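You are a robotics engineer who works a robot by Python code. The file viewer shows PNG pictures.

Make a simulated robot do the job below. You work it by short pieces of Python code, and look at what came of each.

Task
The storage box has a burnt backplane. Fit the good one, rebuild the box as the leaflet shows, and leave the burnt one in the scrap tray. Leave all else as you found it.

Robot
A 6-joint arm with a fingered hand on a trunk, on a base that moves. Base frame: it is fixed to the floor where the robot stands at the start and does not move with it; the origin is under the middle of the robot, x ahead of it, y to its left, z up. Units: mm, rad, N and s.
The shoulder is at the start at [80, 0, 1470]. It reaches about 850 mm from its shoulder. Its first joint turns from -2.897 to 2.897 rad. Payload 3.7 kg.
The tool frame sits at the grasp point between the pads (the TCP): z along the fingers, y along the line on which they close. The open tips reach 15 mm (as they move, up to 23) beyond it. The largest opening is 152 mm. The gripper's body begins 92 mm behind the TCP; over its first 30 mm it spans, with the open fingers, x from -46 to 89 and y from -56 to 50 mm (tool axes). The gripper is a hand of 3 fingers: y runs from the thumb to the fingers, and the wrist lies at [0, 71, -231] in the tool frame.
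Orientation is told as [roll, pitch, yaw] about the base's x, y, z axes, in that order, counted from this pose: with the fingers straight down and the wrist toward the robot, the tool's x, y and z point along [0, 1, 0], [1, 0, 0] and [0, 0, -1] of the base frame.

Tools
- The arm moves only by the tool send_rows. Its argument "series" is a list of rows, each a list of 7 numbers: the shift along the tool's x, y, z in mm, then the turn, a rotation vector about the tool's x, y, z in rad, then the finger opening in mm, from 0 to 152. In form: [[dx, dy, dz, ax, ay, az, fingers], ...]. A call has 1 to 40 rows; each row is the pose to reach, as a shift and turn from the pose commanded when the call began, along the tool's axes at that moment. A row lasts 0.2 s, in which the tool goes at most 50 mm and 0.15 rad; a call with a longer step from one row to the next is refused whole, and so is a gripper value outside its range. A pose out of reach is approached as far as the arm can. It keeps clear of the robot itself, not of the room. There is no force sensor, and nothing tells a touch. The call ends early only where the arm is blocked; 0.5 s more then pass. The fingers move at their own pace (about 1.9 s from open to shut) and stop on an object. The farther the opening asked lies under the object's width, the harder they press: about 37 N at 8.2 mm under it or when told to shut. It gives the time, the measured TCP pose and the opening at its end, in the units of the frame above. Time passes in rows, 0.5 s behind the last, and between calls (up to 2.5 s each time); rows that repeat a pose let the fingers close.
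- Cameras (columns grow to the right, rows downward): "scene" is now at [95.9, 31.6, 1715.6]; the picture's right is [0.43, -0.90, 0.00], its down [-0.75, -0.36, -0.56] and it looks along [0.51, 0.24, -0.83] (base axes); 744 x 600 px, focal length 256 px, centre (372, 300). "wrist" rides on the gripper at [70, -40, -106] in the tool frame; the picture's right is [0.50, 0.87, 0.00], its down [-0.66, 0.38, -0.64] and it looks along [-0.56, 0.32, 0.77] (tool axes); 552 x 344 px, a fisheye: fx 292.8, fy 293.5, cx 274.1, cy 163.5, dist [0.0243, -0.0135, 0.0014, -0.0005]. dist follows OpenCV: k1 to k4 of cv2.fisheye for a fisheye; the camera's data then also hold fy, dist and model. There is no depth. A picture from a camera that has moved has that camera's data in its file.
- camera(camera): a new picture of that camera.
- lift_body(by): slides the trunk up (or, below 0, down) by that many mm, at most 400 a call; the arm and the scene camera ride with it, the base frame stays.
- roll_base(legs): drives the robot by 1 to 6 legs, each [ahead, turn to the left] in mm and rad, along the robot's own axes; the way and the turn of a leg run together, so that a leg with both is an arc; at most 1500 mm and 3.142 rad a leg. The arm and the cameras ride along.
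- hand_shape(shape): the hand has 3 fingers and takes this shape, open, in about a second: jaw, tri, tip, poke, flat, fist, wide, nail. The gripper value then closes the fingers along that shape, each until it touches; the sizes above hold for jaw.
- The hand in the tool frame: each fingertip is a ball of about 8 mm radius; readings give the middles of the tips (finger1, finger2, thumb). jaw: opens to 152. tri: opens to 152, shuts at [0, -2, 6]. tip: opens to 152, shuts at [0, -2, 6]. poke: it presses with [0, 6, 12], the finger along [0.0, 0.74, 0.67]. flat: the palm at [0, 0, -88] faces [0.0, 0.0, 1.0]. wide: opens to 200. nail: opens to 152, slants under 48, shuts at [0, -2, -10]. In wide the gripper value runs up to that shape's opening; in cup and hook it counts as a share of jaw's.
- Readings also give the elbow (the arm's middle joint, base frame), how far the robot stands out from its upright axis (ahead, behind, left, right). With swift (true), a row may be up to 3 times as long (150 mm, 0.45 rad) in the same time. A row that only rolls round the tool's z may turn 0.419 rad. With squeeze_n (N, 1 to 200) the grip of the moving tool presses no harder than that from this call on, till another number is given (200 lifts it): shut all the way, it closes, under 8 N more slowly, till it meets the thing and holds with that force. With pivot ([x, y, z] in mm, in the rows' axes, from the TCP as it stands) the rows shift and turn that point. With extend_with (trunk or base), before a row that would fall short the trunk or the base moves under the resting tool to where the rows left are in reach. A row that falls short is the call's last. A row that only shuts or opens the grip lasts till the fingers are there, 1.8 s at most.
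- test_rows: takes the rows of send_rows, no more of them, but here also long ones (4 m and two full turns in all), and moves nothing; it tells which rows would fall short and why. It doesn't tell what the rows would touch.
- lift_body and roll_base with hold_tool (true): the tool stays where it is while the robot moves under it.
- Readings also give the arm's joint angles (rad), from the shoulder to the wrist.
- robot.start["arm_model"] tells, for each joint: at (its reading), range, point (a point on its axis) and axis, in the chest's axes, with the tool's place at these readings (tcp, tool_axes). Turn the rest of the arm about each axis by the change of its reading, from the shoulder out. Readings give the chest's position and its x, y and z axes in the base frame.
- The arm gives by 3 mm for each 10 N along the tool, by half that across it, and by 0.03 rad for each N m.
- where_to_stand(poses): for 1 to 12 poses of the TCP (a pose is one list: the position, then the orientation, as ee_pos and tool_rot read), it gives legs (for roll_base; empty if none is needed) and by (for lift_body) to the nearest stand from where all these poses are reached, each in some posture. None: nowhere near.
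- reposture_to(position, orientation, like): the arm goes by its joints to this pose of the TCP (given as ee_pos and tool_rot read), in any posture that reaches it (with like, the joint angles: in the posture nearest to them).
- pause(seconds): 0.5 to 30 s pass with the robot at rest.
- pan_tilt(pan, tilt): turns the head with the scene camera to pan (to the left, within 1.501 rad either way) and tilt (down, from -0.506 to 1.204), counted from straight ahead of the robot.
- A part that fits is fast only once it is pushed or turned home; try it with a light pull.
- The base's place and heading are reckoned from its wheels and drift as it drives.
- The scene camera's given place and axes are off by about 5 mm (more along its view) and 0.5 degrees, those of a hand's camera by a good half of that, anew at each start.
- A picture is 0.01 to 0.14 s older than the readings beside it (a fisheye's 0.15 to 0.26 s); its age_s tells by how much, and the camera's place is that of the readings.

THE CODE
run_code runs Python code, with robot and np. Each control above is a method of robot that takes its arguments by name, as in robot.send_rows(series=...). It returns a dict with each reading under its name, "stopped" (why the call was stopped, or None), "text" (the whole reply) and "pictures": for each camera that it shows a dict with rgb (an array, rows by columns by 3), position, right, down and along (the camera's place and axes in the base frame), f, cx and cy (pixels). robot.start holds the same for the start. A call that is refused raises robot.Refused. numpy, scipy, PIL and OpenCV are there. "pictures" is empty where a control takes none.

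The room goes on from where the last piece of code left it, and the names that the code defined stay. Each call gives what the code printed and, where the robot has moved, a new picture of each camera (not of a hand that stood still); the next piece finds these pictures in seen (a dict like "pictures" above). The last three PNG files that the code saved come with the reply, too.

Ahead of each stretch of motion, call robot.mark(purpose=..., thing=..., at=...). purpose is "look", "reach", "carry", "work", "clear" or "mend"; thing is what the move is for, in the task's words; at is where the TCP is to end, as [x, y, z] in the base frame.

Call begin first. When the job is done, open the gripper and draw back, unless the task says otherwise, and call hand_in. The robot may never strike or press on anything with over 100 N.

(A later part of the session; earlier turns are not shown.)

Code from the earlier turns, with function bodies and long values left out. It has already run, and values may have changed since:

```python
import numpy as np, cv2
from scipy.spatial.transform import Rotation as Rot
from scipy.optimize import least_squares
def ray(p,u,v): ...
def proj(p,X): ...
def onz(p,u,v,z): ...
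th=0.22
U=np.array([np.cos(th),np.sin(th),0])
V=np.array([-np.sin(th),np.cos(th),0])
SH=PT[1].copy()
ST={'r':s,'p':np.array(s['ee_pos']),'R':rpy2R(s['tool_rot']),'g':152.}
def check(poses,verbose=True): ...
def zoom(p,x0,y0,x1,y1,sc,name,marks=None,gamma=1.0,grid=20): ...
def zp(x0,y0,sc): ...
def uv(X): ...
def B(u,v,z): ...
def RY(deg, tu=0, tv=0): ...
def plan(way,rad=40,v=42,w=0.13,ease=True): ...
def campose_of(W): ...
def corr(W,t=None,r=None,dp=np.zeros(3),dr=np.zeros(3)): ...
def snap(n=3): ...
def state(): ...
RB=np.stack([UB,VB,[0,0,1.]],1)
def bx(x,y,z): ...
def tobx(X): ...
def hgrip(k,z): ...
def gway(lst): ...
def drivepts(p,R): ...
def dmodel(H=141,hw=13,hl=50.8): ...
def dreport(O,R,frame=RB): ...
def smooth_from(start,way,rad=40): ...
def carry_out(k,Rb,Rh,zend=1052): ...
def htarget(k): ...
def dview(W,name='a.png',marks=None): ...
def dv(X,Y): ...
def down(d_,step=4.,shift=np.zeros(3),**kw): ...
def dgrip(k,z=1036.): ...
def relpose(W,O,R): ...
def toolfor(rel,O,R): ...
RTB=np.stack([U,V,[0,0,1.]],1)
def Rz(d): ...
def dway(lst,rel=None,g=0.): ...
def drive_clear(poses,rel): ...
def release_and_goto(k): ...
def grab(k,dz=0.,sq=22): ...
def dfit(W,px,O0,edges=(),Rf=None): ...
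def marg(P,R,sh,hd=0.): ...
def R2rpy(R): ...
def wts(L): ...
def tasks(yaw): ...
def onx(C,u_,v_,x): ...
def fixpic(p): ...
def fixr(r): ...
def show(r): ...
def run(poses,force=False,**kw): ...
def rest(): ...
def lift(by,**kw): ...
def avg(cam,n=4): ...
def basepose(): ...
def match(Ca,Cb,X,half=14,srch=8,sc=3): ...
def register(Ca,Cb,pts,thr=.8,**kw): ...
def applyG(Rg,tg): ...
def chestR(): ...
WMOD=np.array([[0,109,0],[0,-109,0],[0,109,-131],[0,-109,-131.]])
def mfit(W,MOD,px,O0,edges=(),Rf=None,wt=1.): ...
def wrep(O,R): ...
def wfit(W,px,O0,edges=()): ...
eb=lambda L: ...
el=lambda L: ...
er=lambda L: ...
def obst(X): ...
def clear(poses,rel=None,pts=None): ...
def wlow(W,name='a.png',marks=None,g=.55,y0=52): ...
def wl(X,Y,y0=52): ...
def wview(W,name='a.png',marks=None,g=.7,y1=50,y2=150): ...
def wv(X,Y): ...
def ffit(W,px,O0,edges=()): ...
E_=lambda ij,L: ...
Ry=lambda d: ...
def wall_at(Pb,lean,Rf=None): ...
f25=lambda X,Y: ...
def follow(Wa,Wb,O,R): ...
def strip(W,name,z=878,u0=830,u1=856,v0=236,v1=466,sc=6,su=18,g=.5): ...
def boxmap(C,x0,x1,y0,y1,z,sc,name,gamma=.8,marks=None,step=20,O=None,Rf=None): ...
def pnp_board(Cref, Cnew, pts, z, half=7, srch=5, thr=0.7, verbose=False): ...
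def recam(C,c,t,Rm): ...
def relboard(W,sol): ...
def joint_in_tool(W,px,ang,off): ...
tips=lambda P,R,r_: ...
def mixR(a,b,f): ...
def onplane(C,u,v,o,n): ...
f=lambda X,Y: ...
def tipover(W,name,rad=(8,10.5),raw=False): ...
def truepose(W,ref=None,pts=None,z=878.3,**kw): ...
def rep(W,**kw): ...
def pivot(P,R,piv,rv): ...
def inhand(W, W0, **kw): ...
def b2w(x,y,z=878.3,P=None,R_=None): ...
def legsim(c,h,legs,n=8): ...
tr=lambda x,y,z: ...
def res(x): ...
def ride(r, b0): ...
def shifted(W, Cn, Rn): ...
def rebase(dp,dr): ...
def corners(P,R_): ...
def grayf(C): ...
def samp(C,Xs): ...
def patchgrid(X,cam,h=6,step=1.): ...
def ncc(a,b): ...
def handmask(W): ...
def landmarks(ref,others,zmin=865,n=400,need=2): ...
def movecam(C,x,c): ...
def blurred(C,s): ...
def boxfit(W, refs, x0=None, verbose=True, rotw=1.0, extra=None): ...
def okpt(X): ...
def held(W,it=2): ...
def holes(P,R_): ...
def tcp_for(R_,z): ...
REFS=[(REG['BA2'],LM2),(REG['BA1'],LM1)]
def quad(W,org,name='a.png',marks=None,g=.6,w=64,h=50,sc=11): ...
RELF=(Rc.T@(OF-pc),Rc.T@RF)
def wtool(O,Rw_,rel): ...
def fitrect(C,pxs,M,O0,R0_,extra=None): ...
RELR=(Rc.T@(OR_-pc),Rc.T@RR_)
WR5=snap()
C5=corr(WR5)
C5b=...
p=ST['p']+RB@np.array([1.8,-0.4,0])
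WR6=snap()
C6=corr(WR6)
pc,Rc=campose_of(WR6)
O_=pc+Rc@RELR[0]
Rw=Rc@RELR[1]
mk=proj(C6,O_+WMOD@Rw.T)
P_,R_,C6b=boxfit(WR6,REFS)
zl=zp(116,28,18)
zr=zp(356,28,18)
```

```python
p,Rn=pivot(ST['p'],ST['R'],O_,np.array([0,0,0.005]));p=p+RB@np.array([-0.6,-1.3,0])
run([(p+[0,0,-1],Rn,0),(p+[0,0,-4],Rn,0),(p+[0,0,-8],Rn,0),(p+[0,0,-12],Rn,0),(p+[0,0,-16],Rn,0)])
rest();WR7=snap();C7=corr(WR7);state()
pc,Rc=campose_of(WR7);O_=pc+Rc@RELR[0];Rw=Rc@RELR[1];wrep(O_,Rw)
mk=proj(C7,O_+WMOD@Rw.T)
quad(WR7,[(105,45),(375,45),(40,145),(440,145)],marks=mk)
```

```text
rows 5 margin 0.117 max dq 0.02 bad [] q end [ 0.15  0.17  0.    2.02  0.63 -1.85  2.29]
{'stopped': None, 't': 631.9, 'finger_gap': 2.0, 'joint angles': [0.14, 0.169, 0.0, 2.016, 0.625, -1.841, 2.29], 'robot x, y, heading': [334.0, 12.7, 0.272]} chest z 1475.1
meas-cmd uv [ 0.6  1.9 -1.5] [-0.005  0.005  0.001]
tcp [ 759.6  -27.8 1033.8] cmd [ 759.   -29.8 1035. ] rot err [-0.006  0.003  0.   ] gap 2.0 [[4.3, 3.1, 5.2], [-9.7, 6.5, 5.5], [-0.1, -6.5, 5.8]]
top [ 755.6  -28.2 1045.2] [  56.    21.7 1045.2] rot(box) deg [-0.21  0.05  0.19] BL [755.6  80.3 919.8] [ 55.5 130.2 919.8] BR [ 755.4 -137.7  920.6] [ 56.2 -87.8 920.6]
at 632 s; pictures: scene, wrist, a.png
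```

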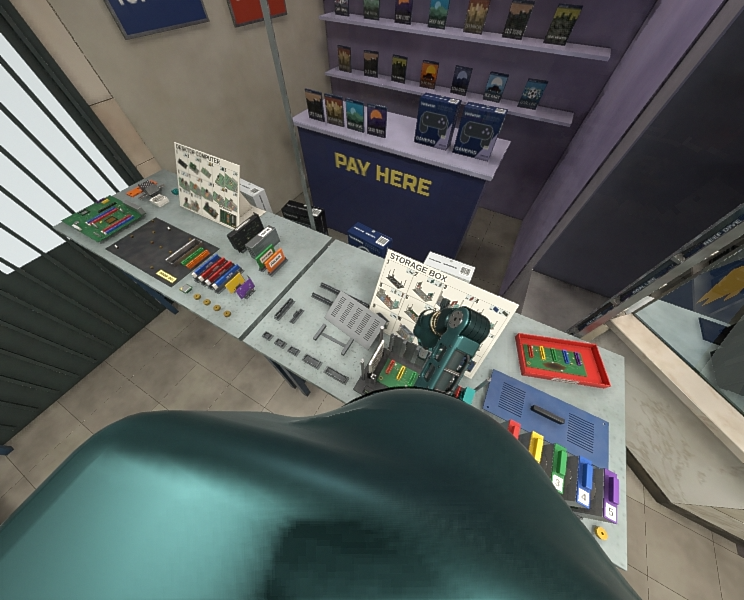

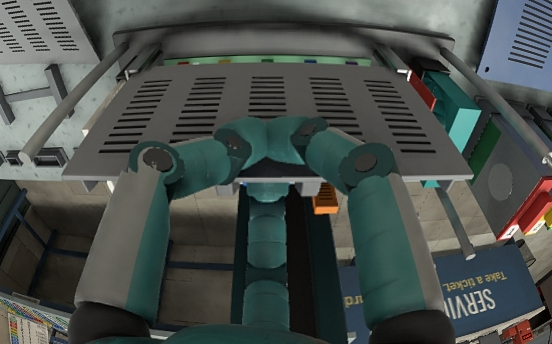

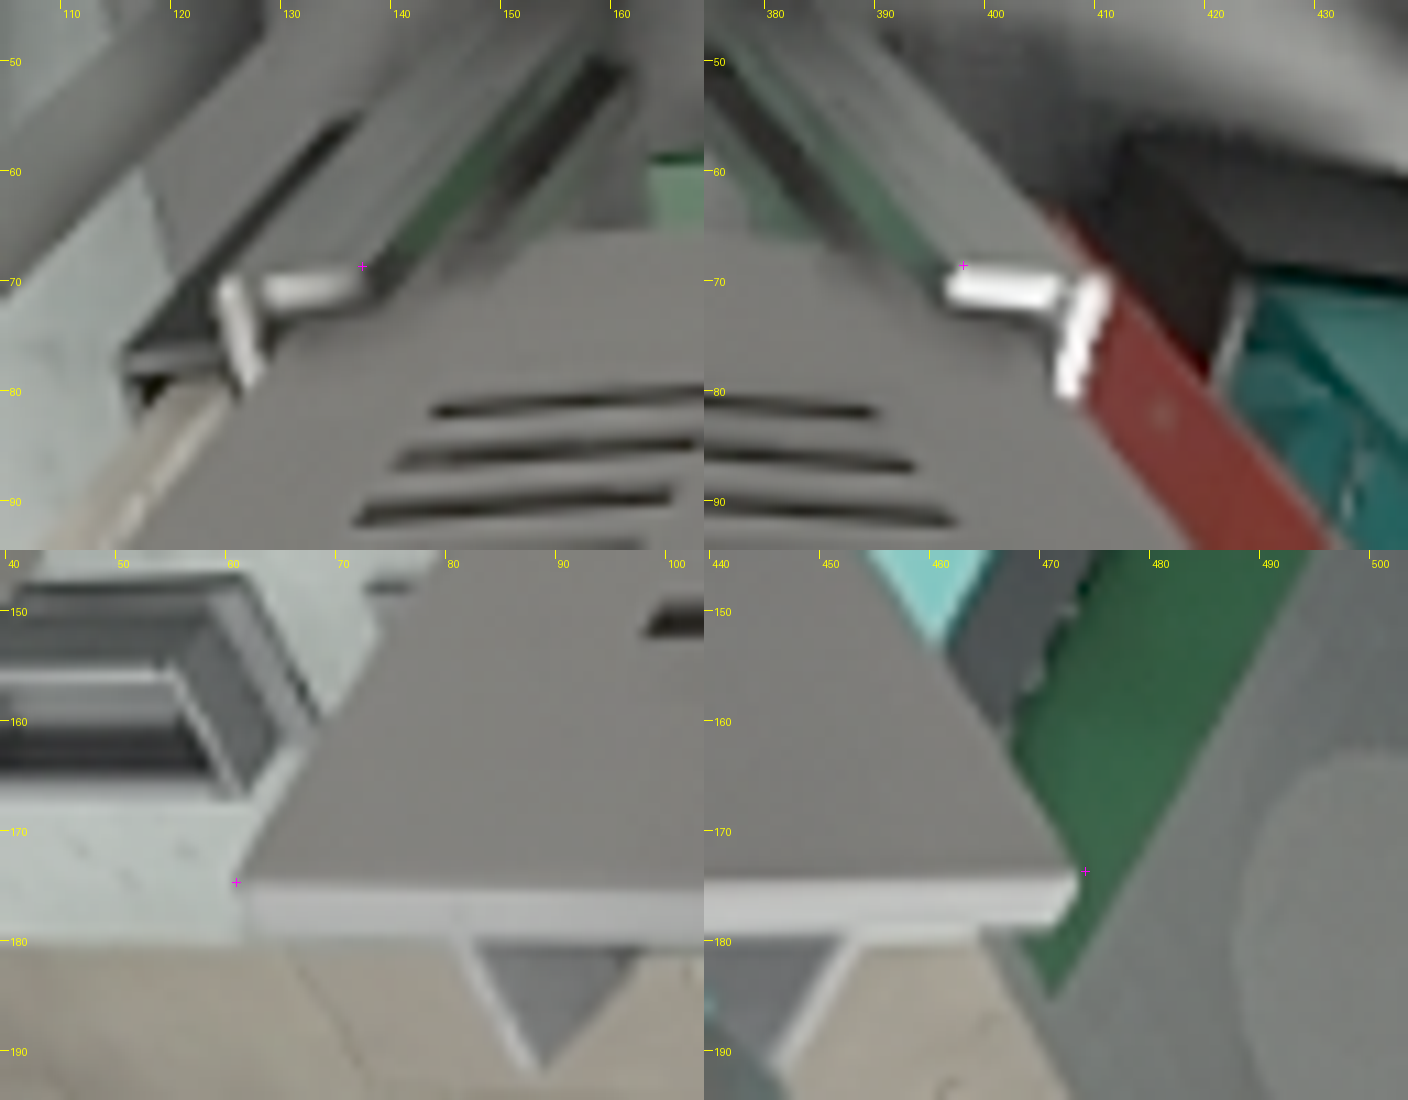

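```python
run(plan([(ST['p']+[0,0,-45],ST['R'],0)],v=8))
rest();WR8=snap();C8=corr(WR8);state()
pc,Rc=campose_of(WR8);O_=pc+Rc@RELR[0];Rw=Rc@RELR[1];wrep(O_,Rw)
mk=proj(C8,O_+WMOD@Rw.T)
quad(WR8,[(105,45),(375,45),(40,145),(440,145)],marks=mk)
zoom(WR8,0,0,552,344,2.5,'b.png',gamma=.7)
```

```text
rows 8 margin 0.169 max dq 0.02 bad [] q end [ 0.15  0.12  0.    1.9   0.61 -1.71  2.19]
{'stopped': None, 't': 634.5, 'finger_gap': 2.0, 'joint angles': [0.141, 0.117, 0.0, 1.902, 0.606, -1.707, 2.19], 'robot x, y, heading': [334.0, 12.7, 0.272]} chest z 1475.1
meas-cmd uv [-0.4  1.9 -0.6] [-0.006  0.003  0.   ]
tcp [758.7 -27.8 989.3] cmd [759.  -29.8 990. ] rot err [-0.006  0.003  0.   ] gap 2.0 [[4.3, 3.1, 5.2], [-9.7, 6.5, 5.5], [-0.1, -6.5, 5.8]]
top [ 756.   -28.8 1000.2] [  56.3   21.1 1000.2] rot(box) deg [-0.29  0.15  0.13] BL [755.9  79.6 874.6] [ 55.7 129.5 874.6] BR [ 755.4 -138.4  875.7] [ 56.2 -88.5 875.7]
at 635 s; pictures: scene, wrist, a.png, b.png
```

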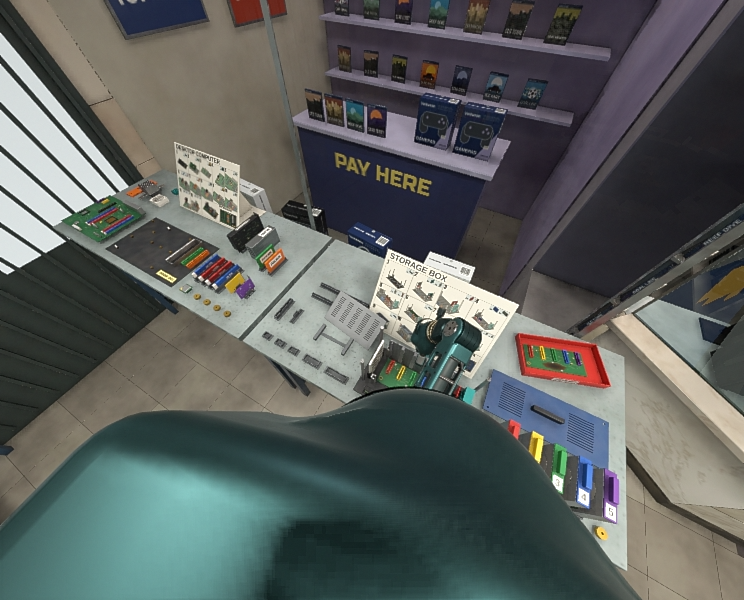

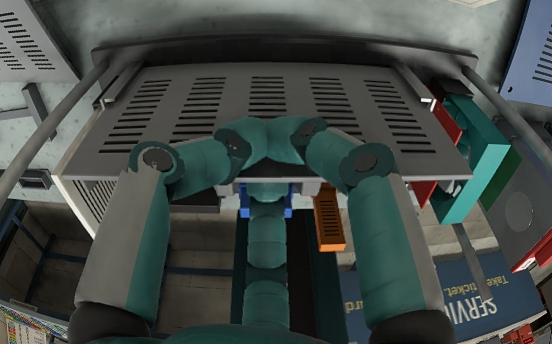

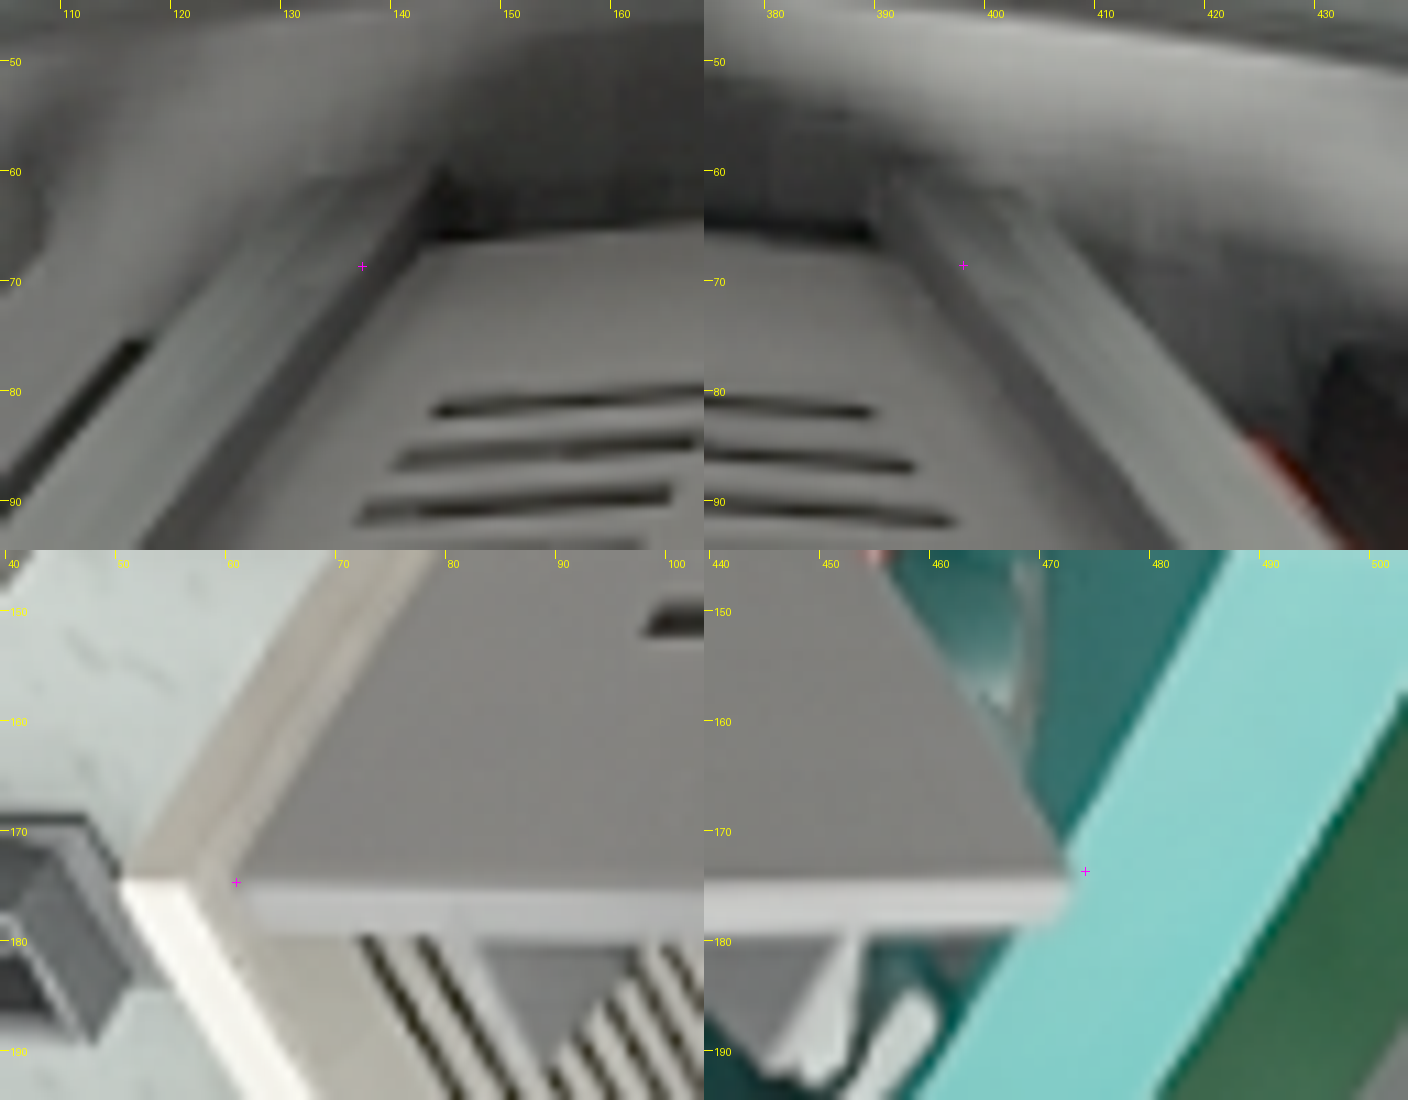

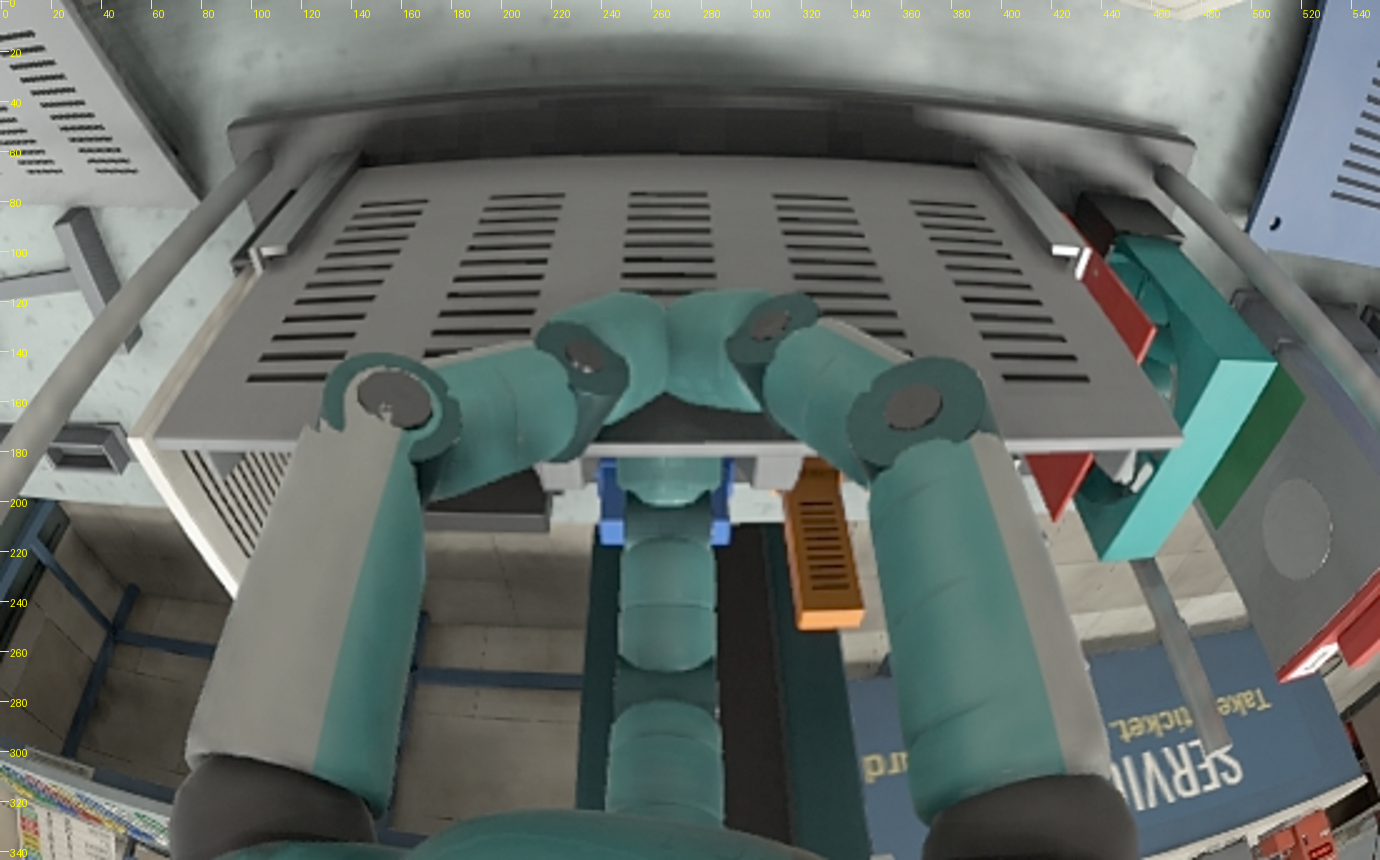

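```python
robot.mark(purpose="work",thing="rear side wall",at=(ST['p']+[0,0,-10]).tolist())
p=ST['p'].copy()
run([(p+[0,0,-3],ST['R'],0),(p+[0,0,-6],ST['R'],0),(p+[0,0,-8.5],ST['R'],0),(p+[0,0,-10],ST['R'],0)])
rest();WR9=snap();C9=corr(WR9);state()
pc,Rc=campose_of(WR9);O_=pc+Rc@RELR[0];Rw=Rc@RELR[1];wrep(O_,Rw)
mk=proj(C9,O_+WMOD@Rw.T)
quad(WR9,[(105,45),(375,45),(40,145),(440,145)],marks=mk)
```

```text
rows 4 margin 0.307 max dq 0.01 bad [] q end [ 0.15  0.11  0.    1.88  0.61 -1.68  2.17]
{'stopped': None, 't': 635.8, 'finger_gap': 2.3, 'joint angles': [0.141, 0.112, 0.0, 1.885, 0.606, -1.684, 2.175], 'robot x, y, heading': [334.0, 12.7, 0.272]} chest z 1477.0
meas-cmd uv [-0.6  1.1  4.4] [-0.003 -0.003 -0.   ]
tcp [759.9 -27.9 984. ] cmd [759.  -29.8 980. ] rot err [-0.003 -0.003 -0.   ] gap 2.3 [[4.3, 3.1, 5.2], [-9.7, 6.5, 5.5], [0.8, -5.9, 5.0]]
top [756.  -27.5 995.4] [ 56.3  22.4 995.4] rot(box) deg [-0.17 -0.06  0.22] BL [756.2  81.1 870.1] [ 56.  131.  870.1] BR [ 756.  -136.9  870.7] [ 56.8 -87.  870.7]
at 636 s; pictures: scene, wrist, a.png
```

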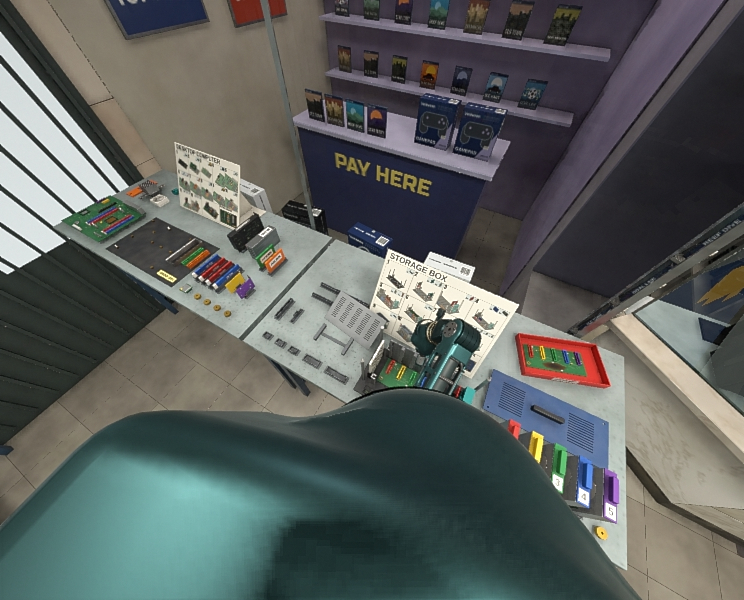

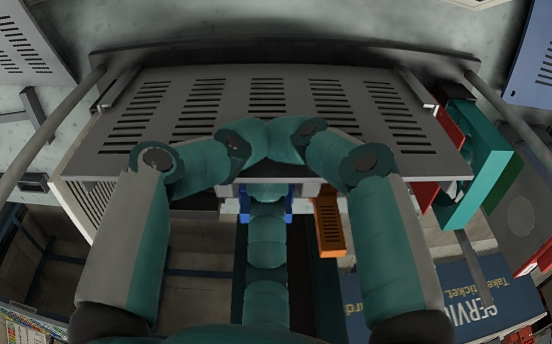

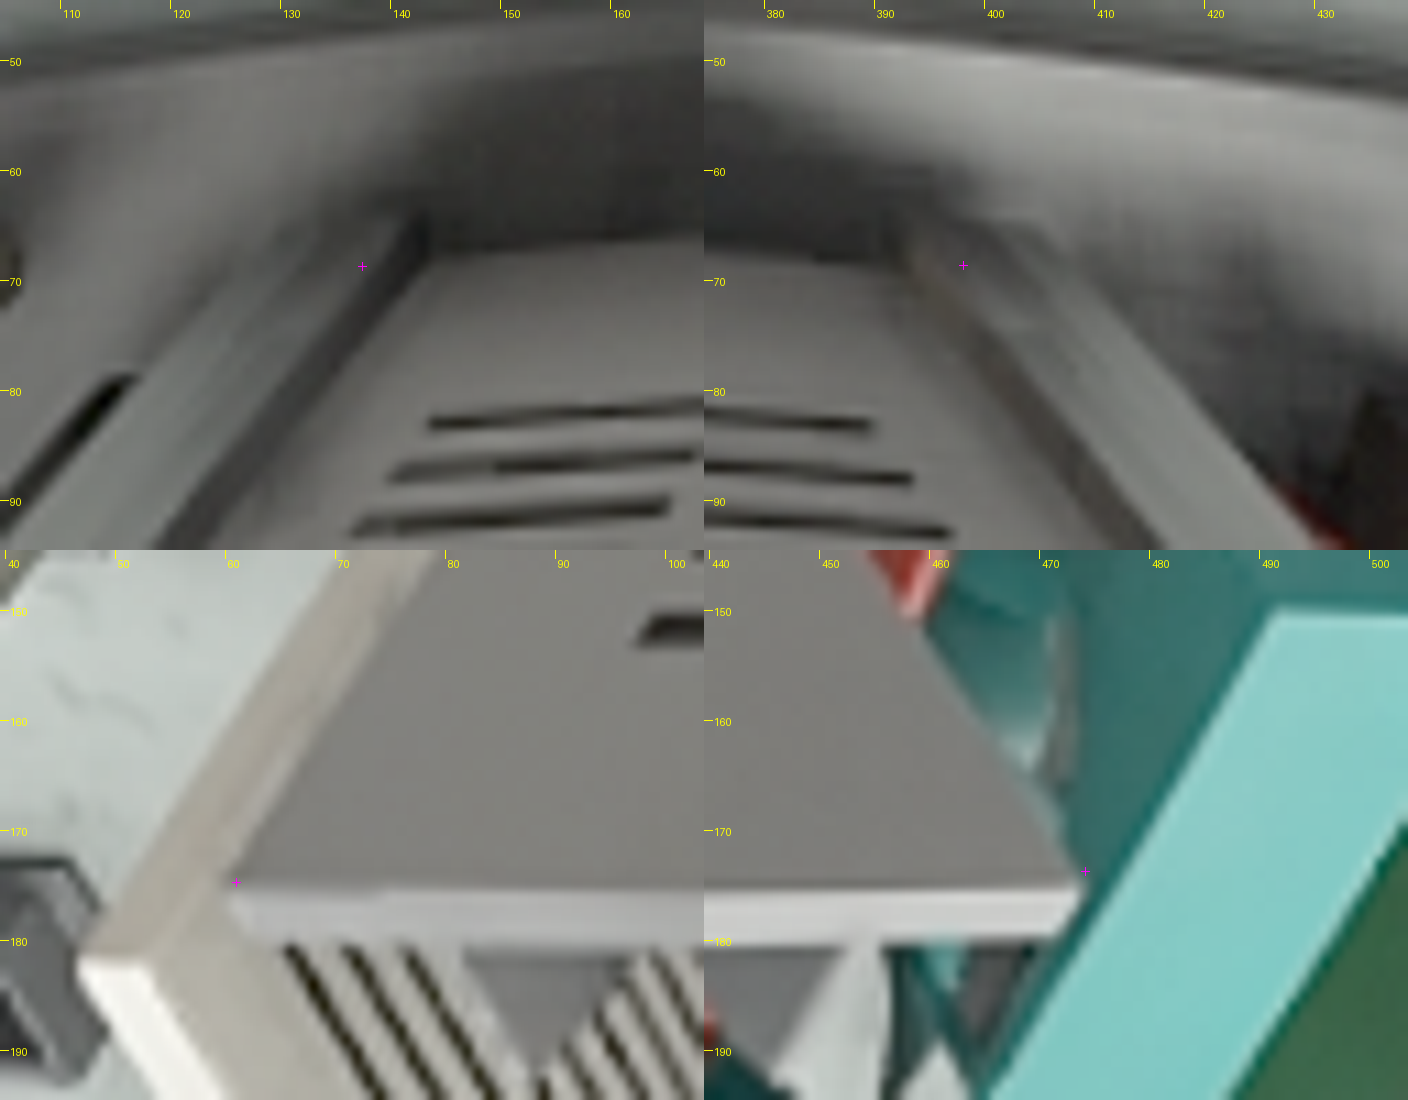

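```python
print(SH, RELF)
c,h=basepose()
print('chest',uv(np.array(ST['r']['chest position'])))
# tool pose at the front slots for RELF
for z in (1068,995):
    O=bx(-51,21.5,z);pp,RR=wtool(O,RB,RELF);print(tobx(pp),'tool z (box)',(RB.T@RR[:,2]).round(3),'yaw',np.degrees(R2rpy(RR)[2]-th)%360)
def table(shs,zs):
    for su,sv,hd in shs:
        for cz in zs:
            sh=B(su,sv,cz+SH[2])
            a=[marg(B(862,300,915),RY(232),sh,hd),marg(B(755,310,985),RY(236),sh,hd),marg(B(750,255,975),RY(238),sh,hd),marg(B(750,255,1100),RY(238),sh,hd)]
            b=[marg(*wtool(bx(-51,21.5,z),RB,RELF),sh,hd) for z in (1075,1030,995)]
            print((su,sv,hd,cz),'pick',np.round(a,2),'place',np.round(b,2))
table([(410,-56,3),(350,-60,3),(291,-65,3),(250,-67,3),(290,-110,15)],(1477,1400,1330))
```

```text
[80.   0.   0.1] (array([-6.173,  7.42 , -7.531]), array([[ 0.863, -0.504,  0.039],
       [-0.506, -0.859,  0.074],
       [-0.004, -0.084, -0.996]]))
base [329.8 -60.9   0. ] heading tf 3.2 shoulder [409.6 -56.3   0. ]
chest [ 329.4  -61.4 1476.8]
[ -41.9   24.1 1060.2] tool z (box) [-0.004 -0.084 -0.996] yaw 239.25455289730866
[-41.9  24.1 987.2] tool z (box) [-0.004 -0.084 -0.996] yaw 239.25455289730866
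(410, -56, 3, 1477) pick [0.34 0.06 0.19 0.1 ] place [0.03 0.21 0.32]
(410, -56, 3, 1400) pick [0.19 0.03 0.13 0.05] place [-0.28 -0.1   0.05]
(410, -56, 3, 1330) pick [ 0.13 -0.    0.08 -0.05] place [-0.52 -0.38 -0.24]
(350, -60, 3, 1477) pick [-1.    0.17  0.29  0.18] place [0.07 0.23 0.35]
(350, -60, 3, 1400) pick [-1.    0.12  0.22  0.13] place [-0.2  -0.05  0.08]
(350, -60, 3, 1330) pick [0.25 0.08 0.17 0.08] place [-0.42 -0.28 -0.17]
(291, -65, 3, 1477) pick [-1.    0.31  0.41  0.27] place [0.13 0.27 0.39]
(291, -65, 3, 1400) pick [-1.    0.22  0.31  0.21] place [-0.11  0.03  0.14]
(291, -65, 3, 1330) pick [-1.    0.17  0.25  0.16] place [-0.3  -0.18 -0.08]
(250, -67, 3, 1477) pick [-1.   -1.    0.54  0.34] place [0.18 0.32 0.43]
(250, -67, 3, 1400) pick [-1.    0.32  0.39  0.28] place [-0.04  0.09  0.19]
(250, -67, 3, 1330) pick [-1.    0.24  0.32  0.23] place [-0.21 -0.1  -0.01]
(290, -110, 15, 1477) pick [-1.   -1.    0.37  0.23] place [0.18 0.33 0.45]
(290, -110, 15, 1400) pick [-1.    0.18  0.27  0.18] place [-0.06  0.08  0.19]
(290, -110, 15, 1330) pick [-1.    0.13  0.21  0.14] place [-0.27 -0.14 -0.03]
at 636 s; pictures: none, as the robot has not moved
```

```python
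TL,TR_,BL_,BR_=B(880,346,932),B(843,132,933),B(779,364,861),B(742,149,861)
ey=(TL-TR_+BL_-BR_);ey[2]=0;ey/=np.linalg.norm(ey);es=np.cross(ey,[0,0,1.]);print(uv(ey*100),uv(es*100))
top0=(TL+TR_)/2;foot0=(BL_+BR_)/2
g=62;r_=8+g/2
tcp=top0+ey*61+es*(20-r_/2);tcp[2]=926;print(uv(tcp))
p=ST['p'].copy();Rn=ST['R']
rel_=[(p+[0,0,4],Rn,0),(p+[0,0,4.5],Rn,30)]
sv=(ST['p'],ST['g']);ST['p'],ST['g']=rel_[-1][0],30
fl=plan([(p+[0,0,100],RY(238),40),(B(785,170,1085),RY(235),55),(B(840,300,1060),RY(231),g),(tcp+[0,0,50],RY(230.3),g)],rad=[45,60,45],v=40)
ST['p'],ST['g']=sv
check(rel_+fl);clear(fl);clear([(tcp,RY(230.3),g)])
for q in fl: print(uv(q[0]),round(q[2]))
```

```text
[17.  98.5  0. ] [ 98.5 -17.   -0. ]
[872.4 299.  926. ]
rows 17 margin 0.103 max dq 0.21 bad [] q end [-0.57  0.73  0.    0.82  0.21 -0.88  2.81]
{'hand post': 30.6, 'hand leaf': 14.0}
{'hand leaf': 9.2}
[759.  -29.8 997.8] 31
[ 759.   -29.8 1026.3] 34
[ 759.9  -23.1 1063.1] 39
[ 764.     8.6 1080.7] 43
[ 768.9   46.3 1081.9] 46
[ 773.8   83.9 1082.9] 49
[ 778.8  121.5 1083.7] 51
[ 786.3  158.7 1082.7] 54
[ 796.8  195.  1079.3] 56
[ 810.4  230.  1073.5] 58
[ 825.   264.3 1066.6] 60
[ 841.8  292.  1048.2] 62
[ 857.3  299.5 1015. ] 62
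[867.6 299.2 988.4] 62
[872.4 299.  976. ] 62
at 636 s; pictures: none, as the robot has not moved
```

```python
robot.mark(purpose="clear",thing="rear side wall",at=(p+[0,0,100]).tolist())
sv=(ST['p'],ST['g']);ST['p'],ST['g']=rel_[-1][0],30
fl=plan([(p+[0,0,100],RY(239),40),(B(785,170,1085),RY(237),55),(B(840,302,1060),RY(235),g),(tcp+B(0,2,50),RY(234),g)],rad=[45,60,45],v=40)
ST['p'],ST['g']=sv
rel_=[(p+[0,0,4.5],Rn,0),(p+[0,0,4.5],Rn,30)]
run(rel_+fl[:3])
robot.mark(purpose="mend",thing="front side wall",at=(tcp+B(0,2,50)).tolist())
run(fl[3:])
rest();WG1=snap();SG1=avg('scene');state()
zoom(WG1,0,0,552,344,2.5,'a.png',gamma=.8,marks=proj(corr(WG1),[TL,TR_,BL_,BR_]))
zoom(SG1,300,270,490,410,7,'b.png',gamma=.8)
```

```text
rows 5 margin 0.131 max dq 0.1 bad [] q end [ 0.14  0.19  0.    2.11  0.65 -1.88  2.36]
{'stopped': None, 't': 638.4, 'finger_gap': 38.0, 'joint angles': [0.124, 0.176, 0.0, 2.128, 0.635, -1.88, 2.374], 'robot x, y, heading': [334.0, 12.7, 0.272]} chest z 1476.8
meas-cmd uv [-2.5  3.2 -0.2] [-0.006 -0.004 -0.001]
rows 12 margin 0.132 max dq 0.21 bad [] q end [-0.56  0.74  0.    0.81  0.26 -0.89  2.72]
{'stopped': None, 't': 641.3, 'finger_gap': 61.0, 'joint angles': [-0.569, 0.763, 0.0, 0.756, 0.264, -0.873, 2.719], 'robot x, y, heading': [334.0, 12.7, 0.272]} chest z 1476.8
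meas-cmd uv [ 0.8  1.4 -2. ] [-0.01   0.002  0.004]
tcp [873.2 301.9 974. ] cmd [872.4 301.  976. ] rot err [-0.01   0.002  0.004] gap 61.0 [[33.8, 18.7, 5.9], [-34.7, 20.1, 5.9], [-0.7, -38.8, 5.5]]
at 642 s; pictures: scene, wrist, a.png, b.png
```

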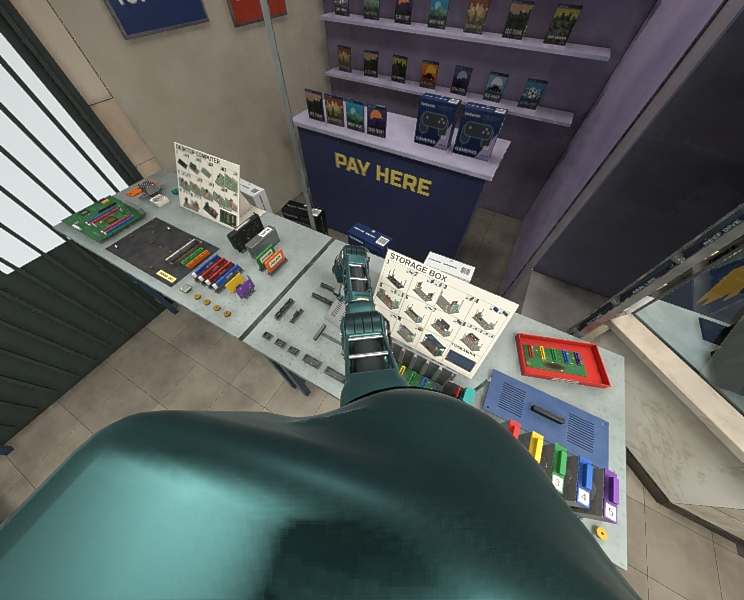

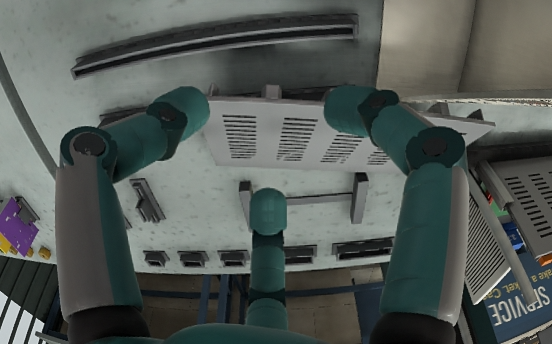

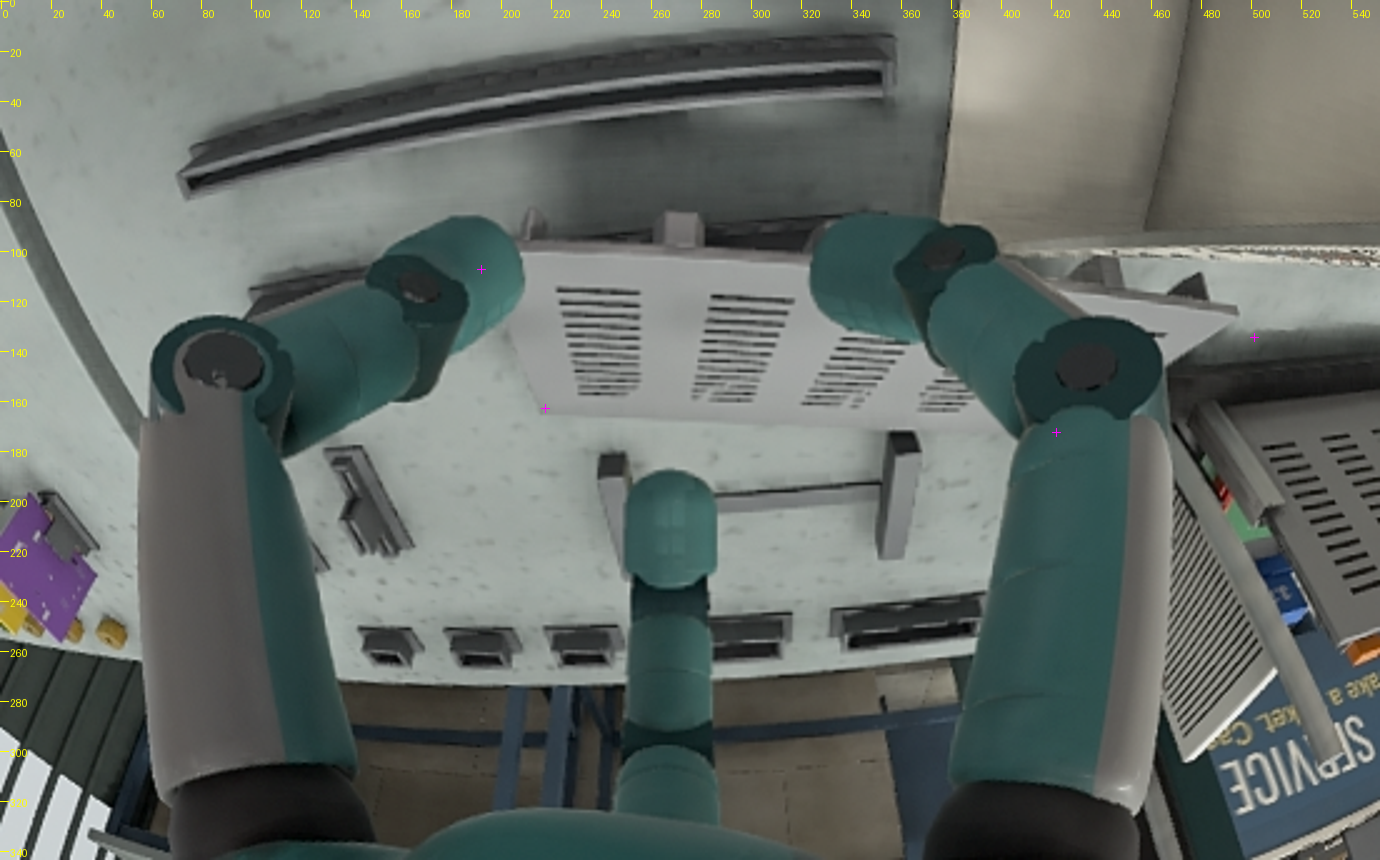

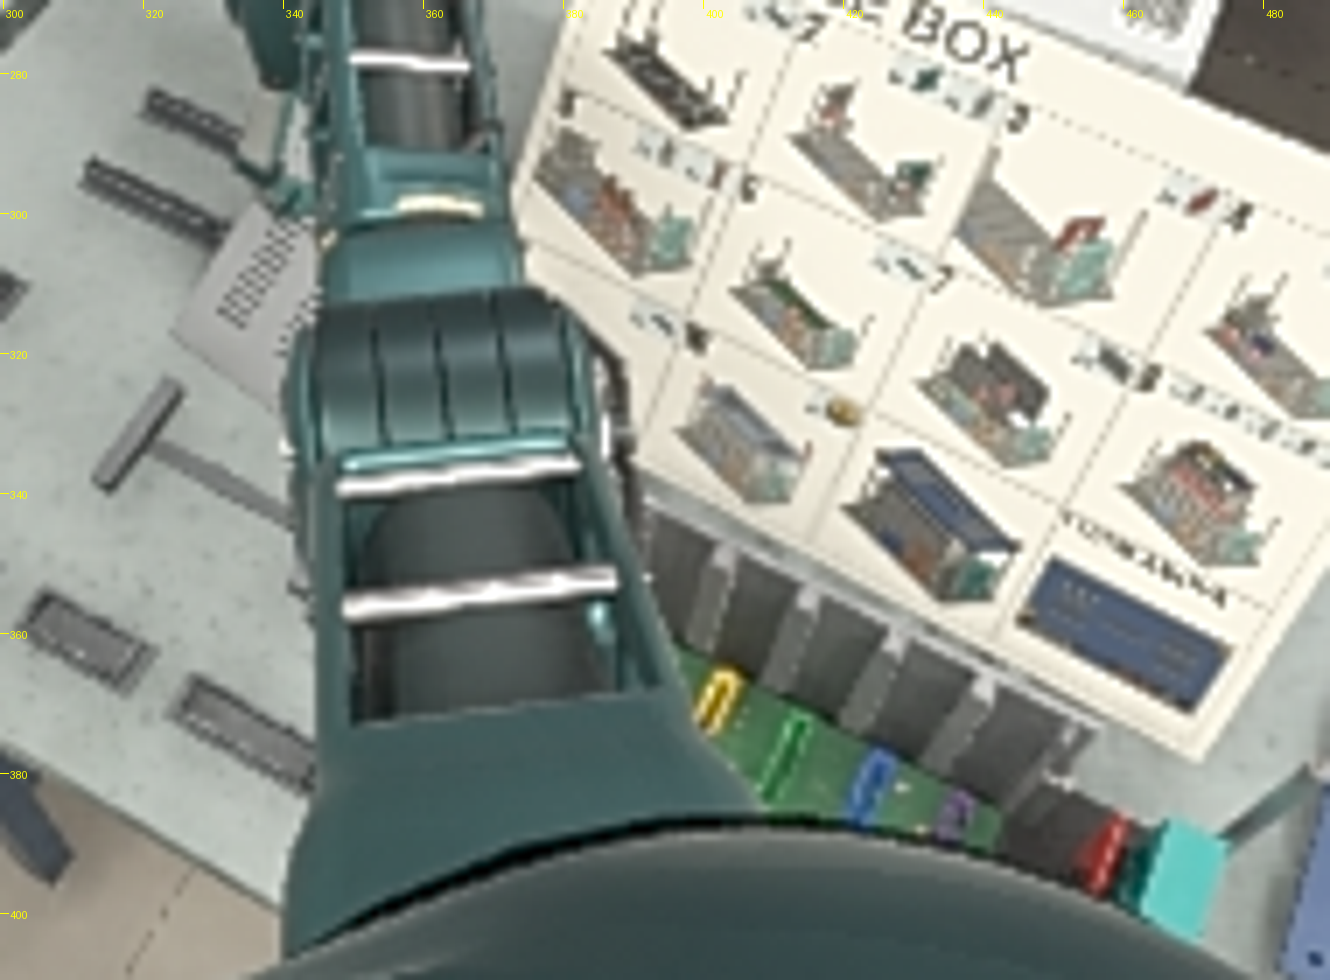

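```python
pc,Rc=campose_of(WR5);O5=pc+Rc@RELR[0];R5=Rc@RELR[1]
def onwall(C,O,Rw,u,v):
    d=ray(C,u,v);n=Rw[:,0];X=C['position']+d*((O-C['position'])@n)/(d@n);return (Rw.T@(X-O)).round(1)
z25=zp(0,0,2.5)
for q in ((248,380),(352,378),(1003,378),(1089,379),(631,194),(707,194),(622,275),(716,275),(360,205),(429,201),(910,201),(977,205)):
    print(q,onwall(C5,O5,R5,*z25(*q)))
zoom(WG1,185,75,345,180,8.5,'a.png',gamma=1.3,grid=10)
zoom(WG1,340,75,510,185,8,'b.png',gamma=1.0,grid=10)
```

```text
(248, 380) [ -0.   92.2 -18.2]
(352, 378) [  0.   66.  -18.3]
(1003, 378) [  0.  -69.6 -18. ]
(1089, 379) [  0.  -91.3 -18. ]
(631, 194) [  0.   11.2 -98.5]
(707, 194) [ -0.  -10.4 -98.5]
(622, 275) [  0.   11.2 -55. ]
(716, 275) [  0.  -10.8 -55. ]
(360, 205) [  0.   93.5 -99.3]
(429, 201) [ -0.   70.9 -98.6]
(910, 201) [  0.  -70.2 -98.4]
(977, 205) [  0.  -92.  -98.8]
at 642 s; pictures: a.png, b.png
```

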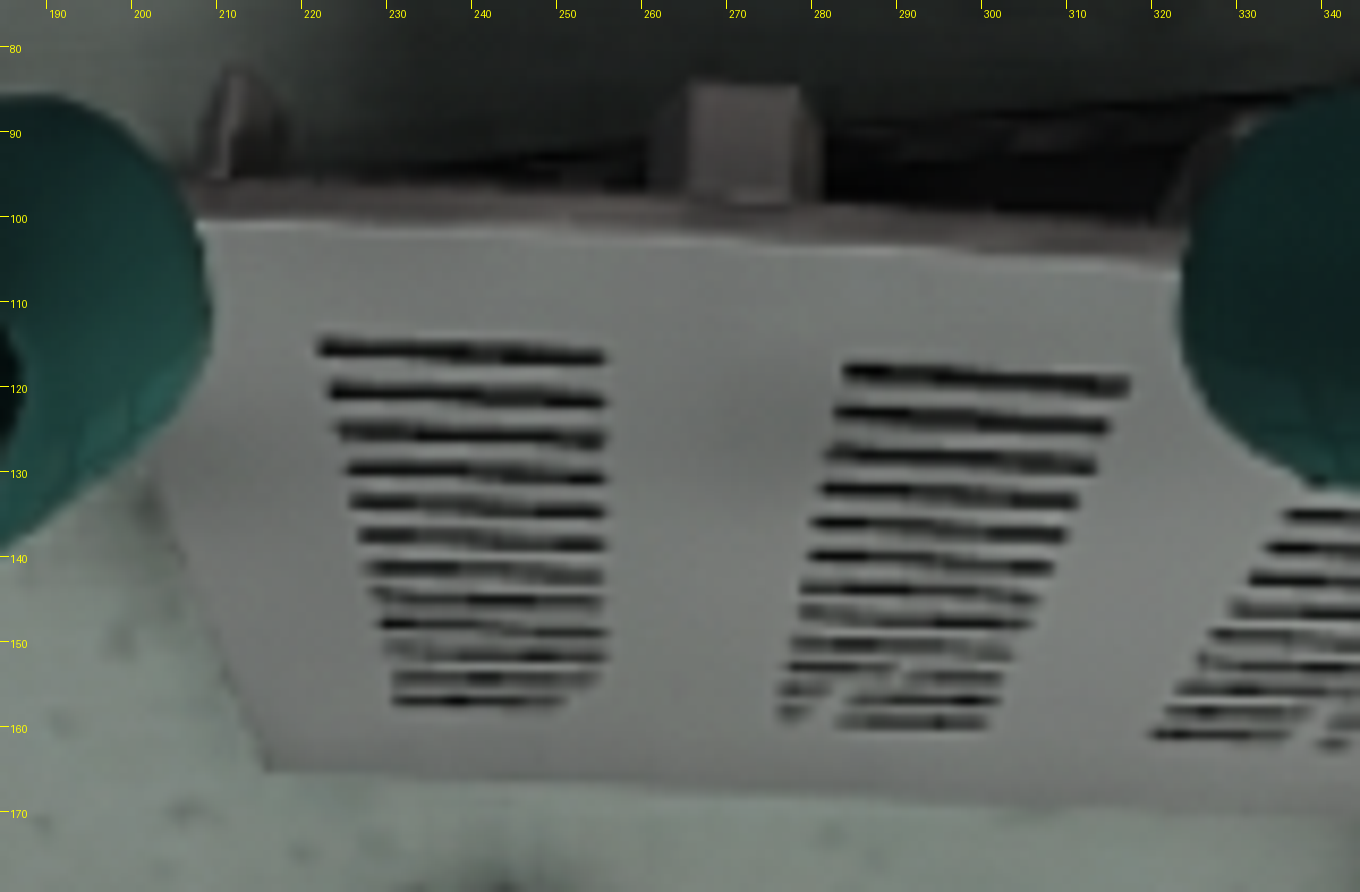

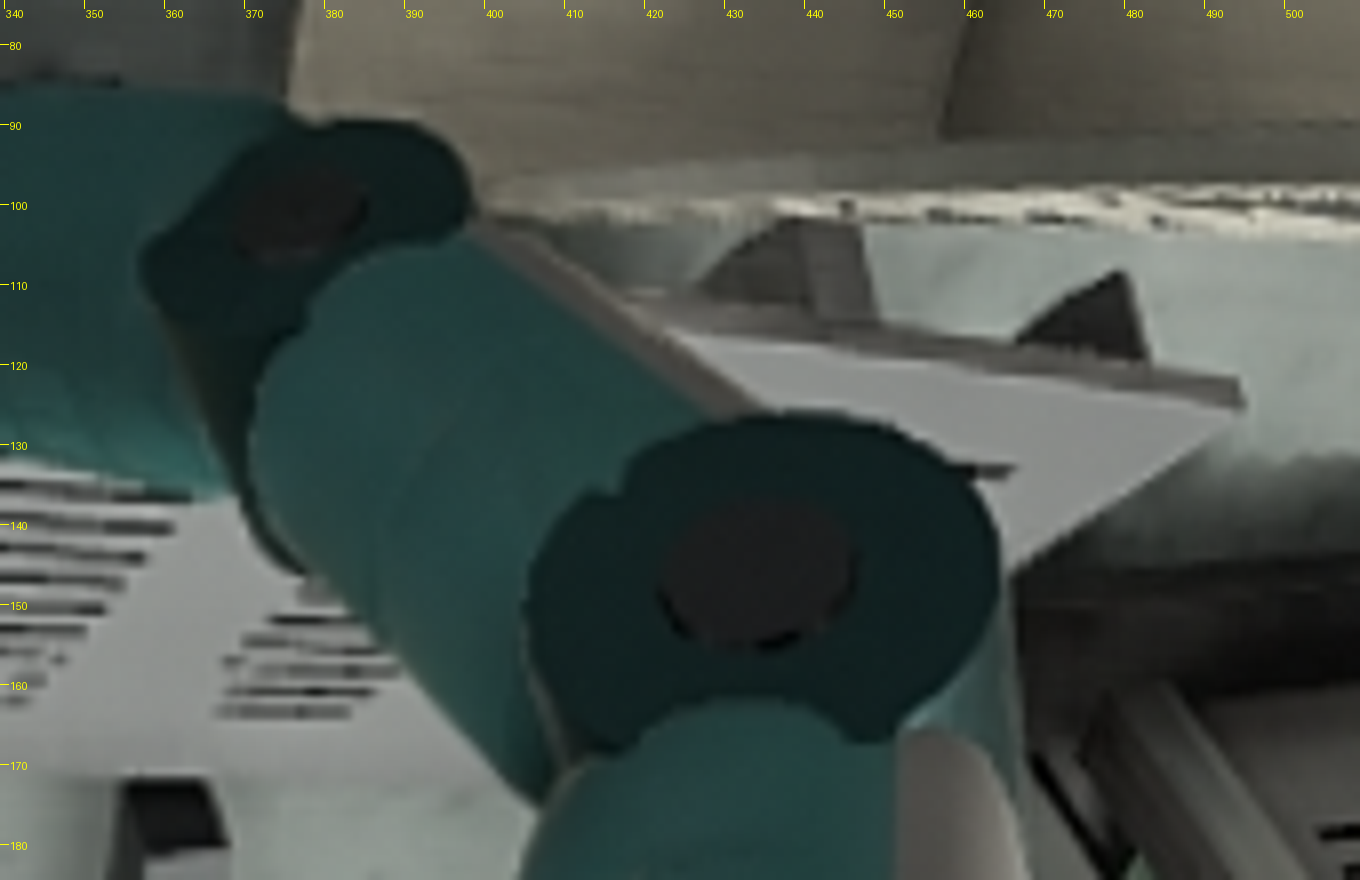

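```python
za=zp(185,75,8.5);zb=zp(340,75,8)
def gfit(W,pts,edges,O0,R0_,foot=True,verbose=True):
    # pts: [(model point, px)], edges: [(model a, model b, px)]; model origin at the outer face's top middle, x to the ribs
    C=corr(W)
    def res(x):
        Rm=Rot.from_rotvec(x[3:6]/100).as_matrix()@R0_;tr=lambda M:O0+x[:3]+np.array(M,float)@Rm.T
        out=[]
        for M,q in pts: out+=list(proj(C,tr(M))[0]-np.array(q))
        for a_,b_,q in edges:
            a,b=tr(a_),tr(b_);n=np.cross(a-C['position'],b-C['position']);n/=np.linalg.norm(n);out.append(ray(C,*q)@n*293)
        if foot:
            for y in (109,-109): out.append((min(tr([0,y,-125])[2],tr([3,y,-125])[2])-859)*.6)
        return np.array(out)
    so=least_squares(res,np.zeros(6));x=so.x;O,Rm=O0+x[:3],Rot.from_rotvec(x[3:]/100).as_matrix()@R0_
    if verbose: print('res',so.fun.round(1));grep_(O,Rm)
    return O,Rm
def grep_(O,Rm):
    c_=O+WMOD@Rm.T;y_=Rm[:,1];s_=np.cross(y_,[0,0,1.])
    print('TL,TR,BL,BR',[uv(x).tolist() for x in c_],'top',uv(O),'theta',round(np.degrees(np.arctan2(Rm[2,2],Rm[:,2]@s_)),1),'yaw',round(np.degrees(np.arctan2(-y_@U,y_@V)),1))
def wallR(yaw,theta): return RTB@Rz(yaw)@Ry(90-theta)
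print(RTB@[1,0,0],U)
TOPE=([0,109,0],[0,-109,0]);BOTE=([0,109,-125],[0,-109,-125]);LE=([0,109,0],[0,109,-125]);RE=([0,-109,0],[0,-109,-125])
pts=[([0,109,-125],za(265,770)),([0,-109,0],zb(1245,407)),([0,91.5,-18.2],za(319,347)),([0,69,-18.2],za(604,358)),([0,51,-18.2],za(843,370)),([0,29,-18.2],za(1129,387)),([0,91.5,-98.5],za(393,700)),([0,29,-98.5],za(987,724)),([0,11,-98.5],za(1149,734)),([0,-29,-98.5],zb(216,711)),([0,-91.5,-18.2],zb(1013,471))]
ed=[(*TOPE,q) for q in (za(200,220),za(700,238),za(1170,266),zb(680,332))]+[(*BOTE,q) for q in (za(700,784),za(1300,810),zb(300,776))]+[(*LE,za(170,530)),(*RE,zb(1020,572))]
OW,RW=gfit(WG1,pts,ed,top0,wallR(-10,35))
gfit(WG1,pts,ed,top0,wallR(-10,35),foot=False)
CG1=corr(WG1)
for q in ((600,455),(628,455),(893,432),(917,432)): print('H end on table',uv(onz(CG1,*z25(*q),859)))
for q in ((600,476),(626,476),(895,452),(921,452)): print('H top z 871/877',uv(onz(CG1,*z25(*q),871)),uv(onz(CG1,*z25(*q),877)))
print('leaflet edge',[uv(onz(CG1,*z25(958,5),z)) for z in (880,900,920)])
```

```text
[0.976 0.218 0.   ] [0.976 0.218 0.   ]
res [ 0.8  0.   1.7  0.3 -0.6 -0.2  0.5 -0.2  0.2 -0.2  0.1 -0.3  1.   0.   0.2  0.2  0.6 -0.1 -4.9 -0.7  0.8 -0.2 -0.3 -0.2 -0.2  0.3 -0.6 -0.5 -0.4 -0.  -0.6
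 -0.5 -0.1]
TL,TR,BL,BR [[881.6, 348.8, 925.7], [846.5, 133.6, 926.4], [776.1, 365.8, 860.7], [741.1, 150.6, 861.4]] top [864.  241.2 926. ] theta 31.3 yaw -9.3
res [ 1.  -0.   1.6  0.4 -0.6 -0.2  0.5 -0.2  0.2 -0.2  0.  -0.3  1.1 -0.   0.2  0.2  0.6 -0.1 -4.9 -0.7  0.7 -0.2 -0.3 -0.2 -0.2  0.3 -0.6 -0.5 -0.4  0.1 -0.6]
TL,TR,BL,BR [[881.4, 348.9, 925.4], [846.4, 133.7, 926.4], [776.0, 365.7, 860.4], [741.0, 150.5, 861.4]] top [863.9 241.3 925.9] theta 31.3 yaw -9.2
H end on table [750.2 347.4 859. ]
H end on table [748.9 335.7 859. ]
H end on table [749.6 225.  859. ]
H end on table [748.4 214.4 859. ]
H top z 871/877 [749.8 346.4 871. ] [755.8 344.8 877. ]
H top z 871/877 [748.7 335.9 871. ] [754.7 334.6 877. ]
H top z 871/877 [749.8 226.8 871. ] [755.7 228.6 877. ]
H top z 871/877 [748.4 215.7 871. ] [754.4 217.8 877. ]
leaflet edge [array([922.3, 220. , 880. ]), array([925.7, 227.2, 900. ]), array([929.1, 234.4, 920. ])]
at 642 s; pictures: none, as the robot has not moved
```

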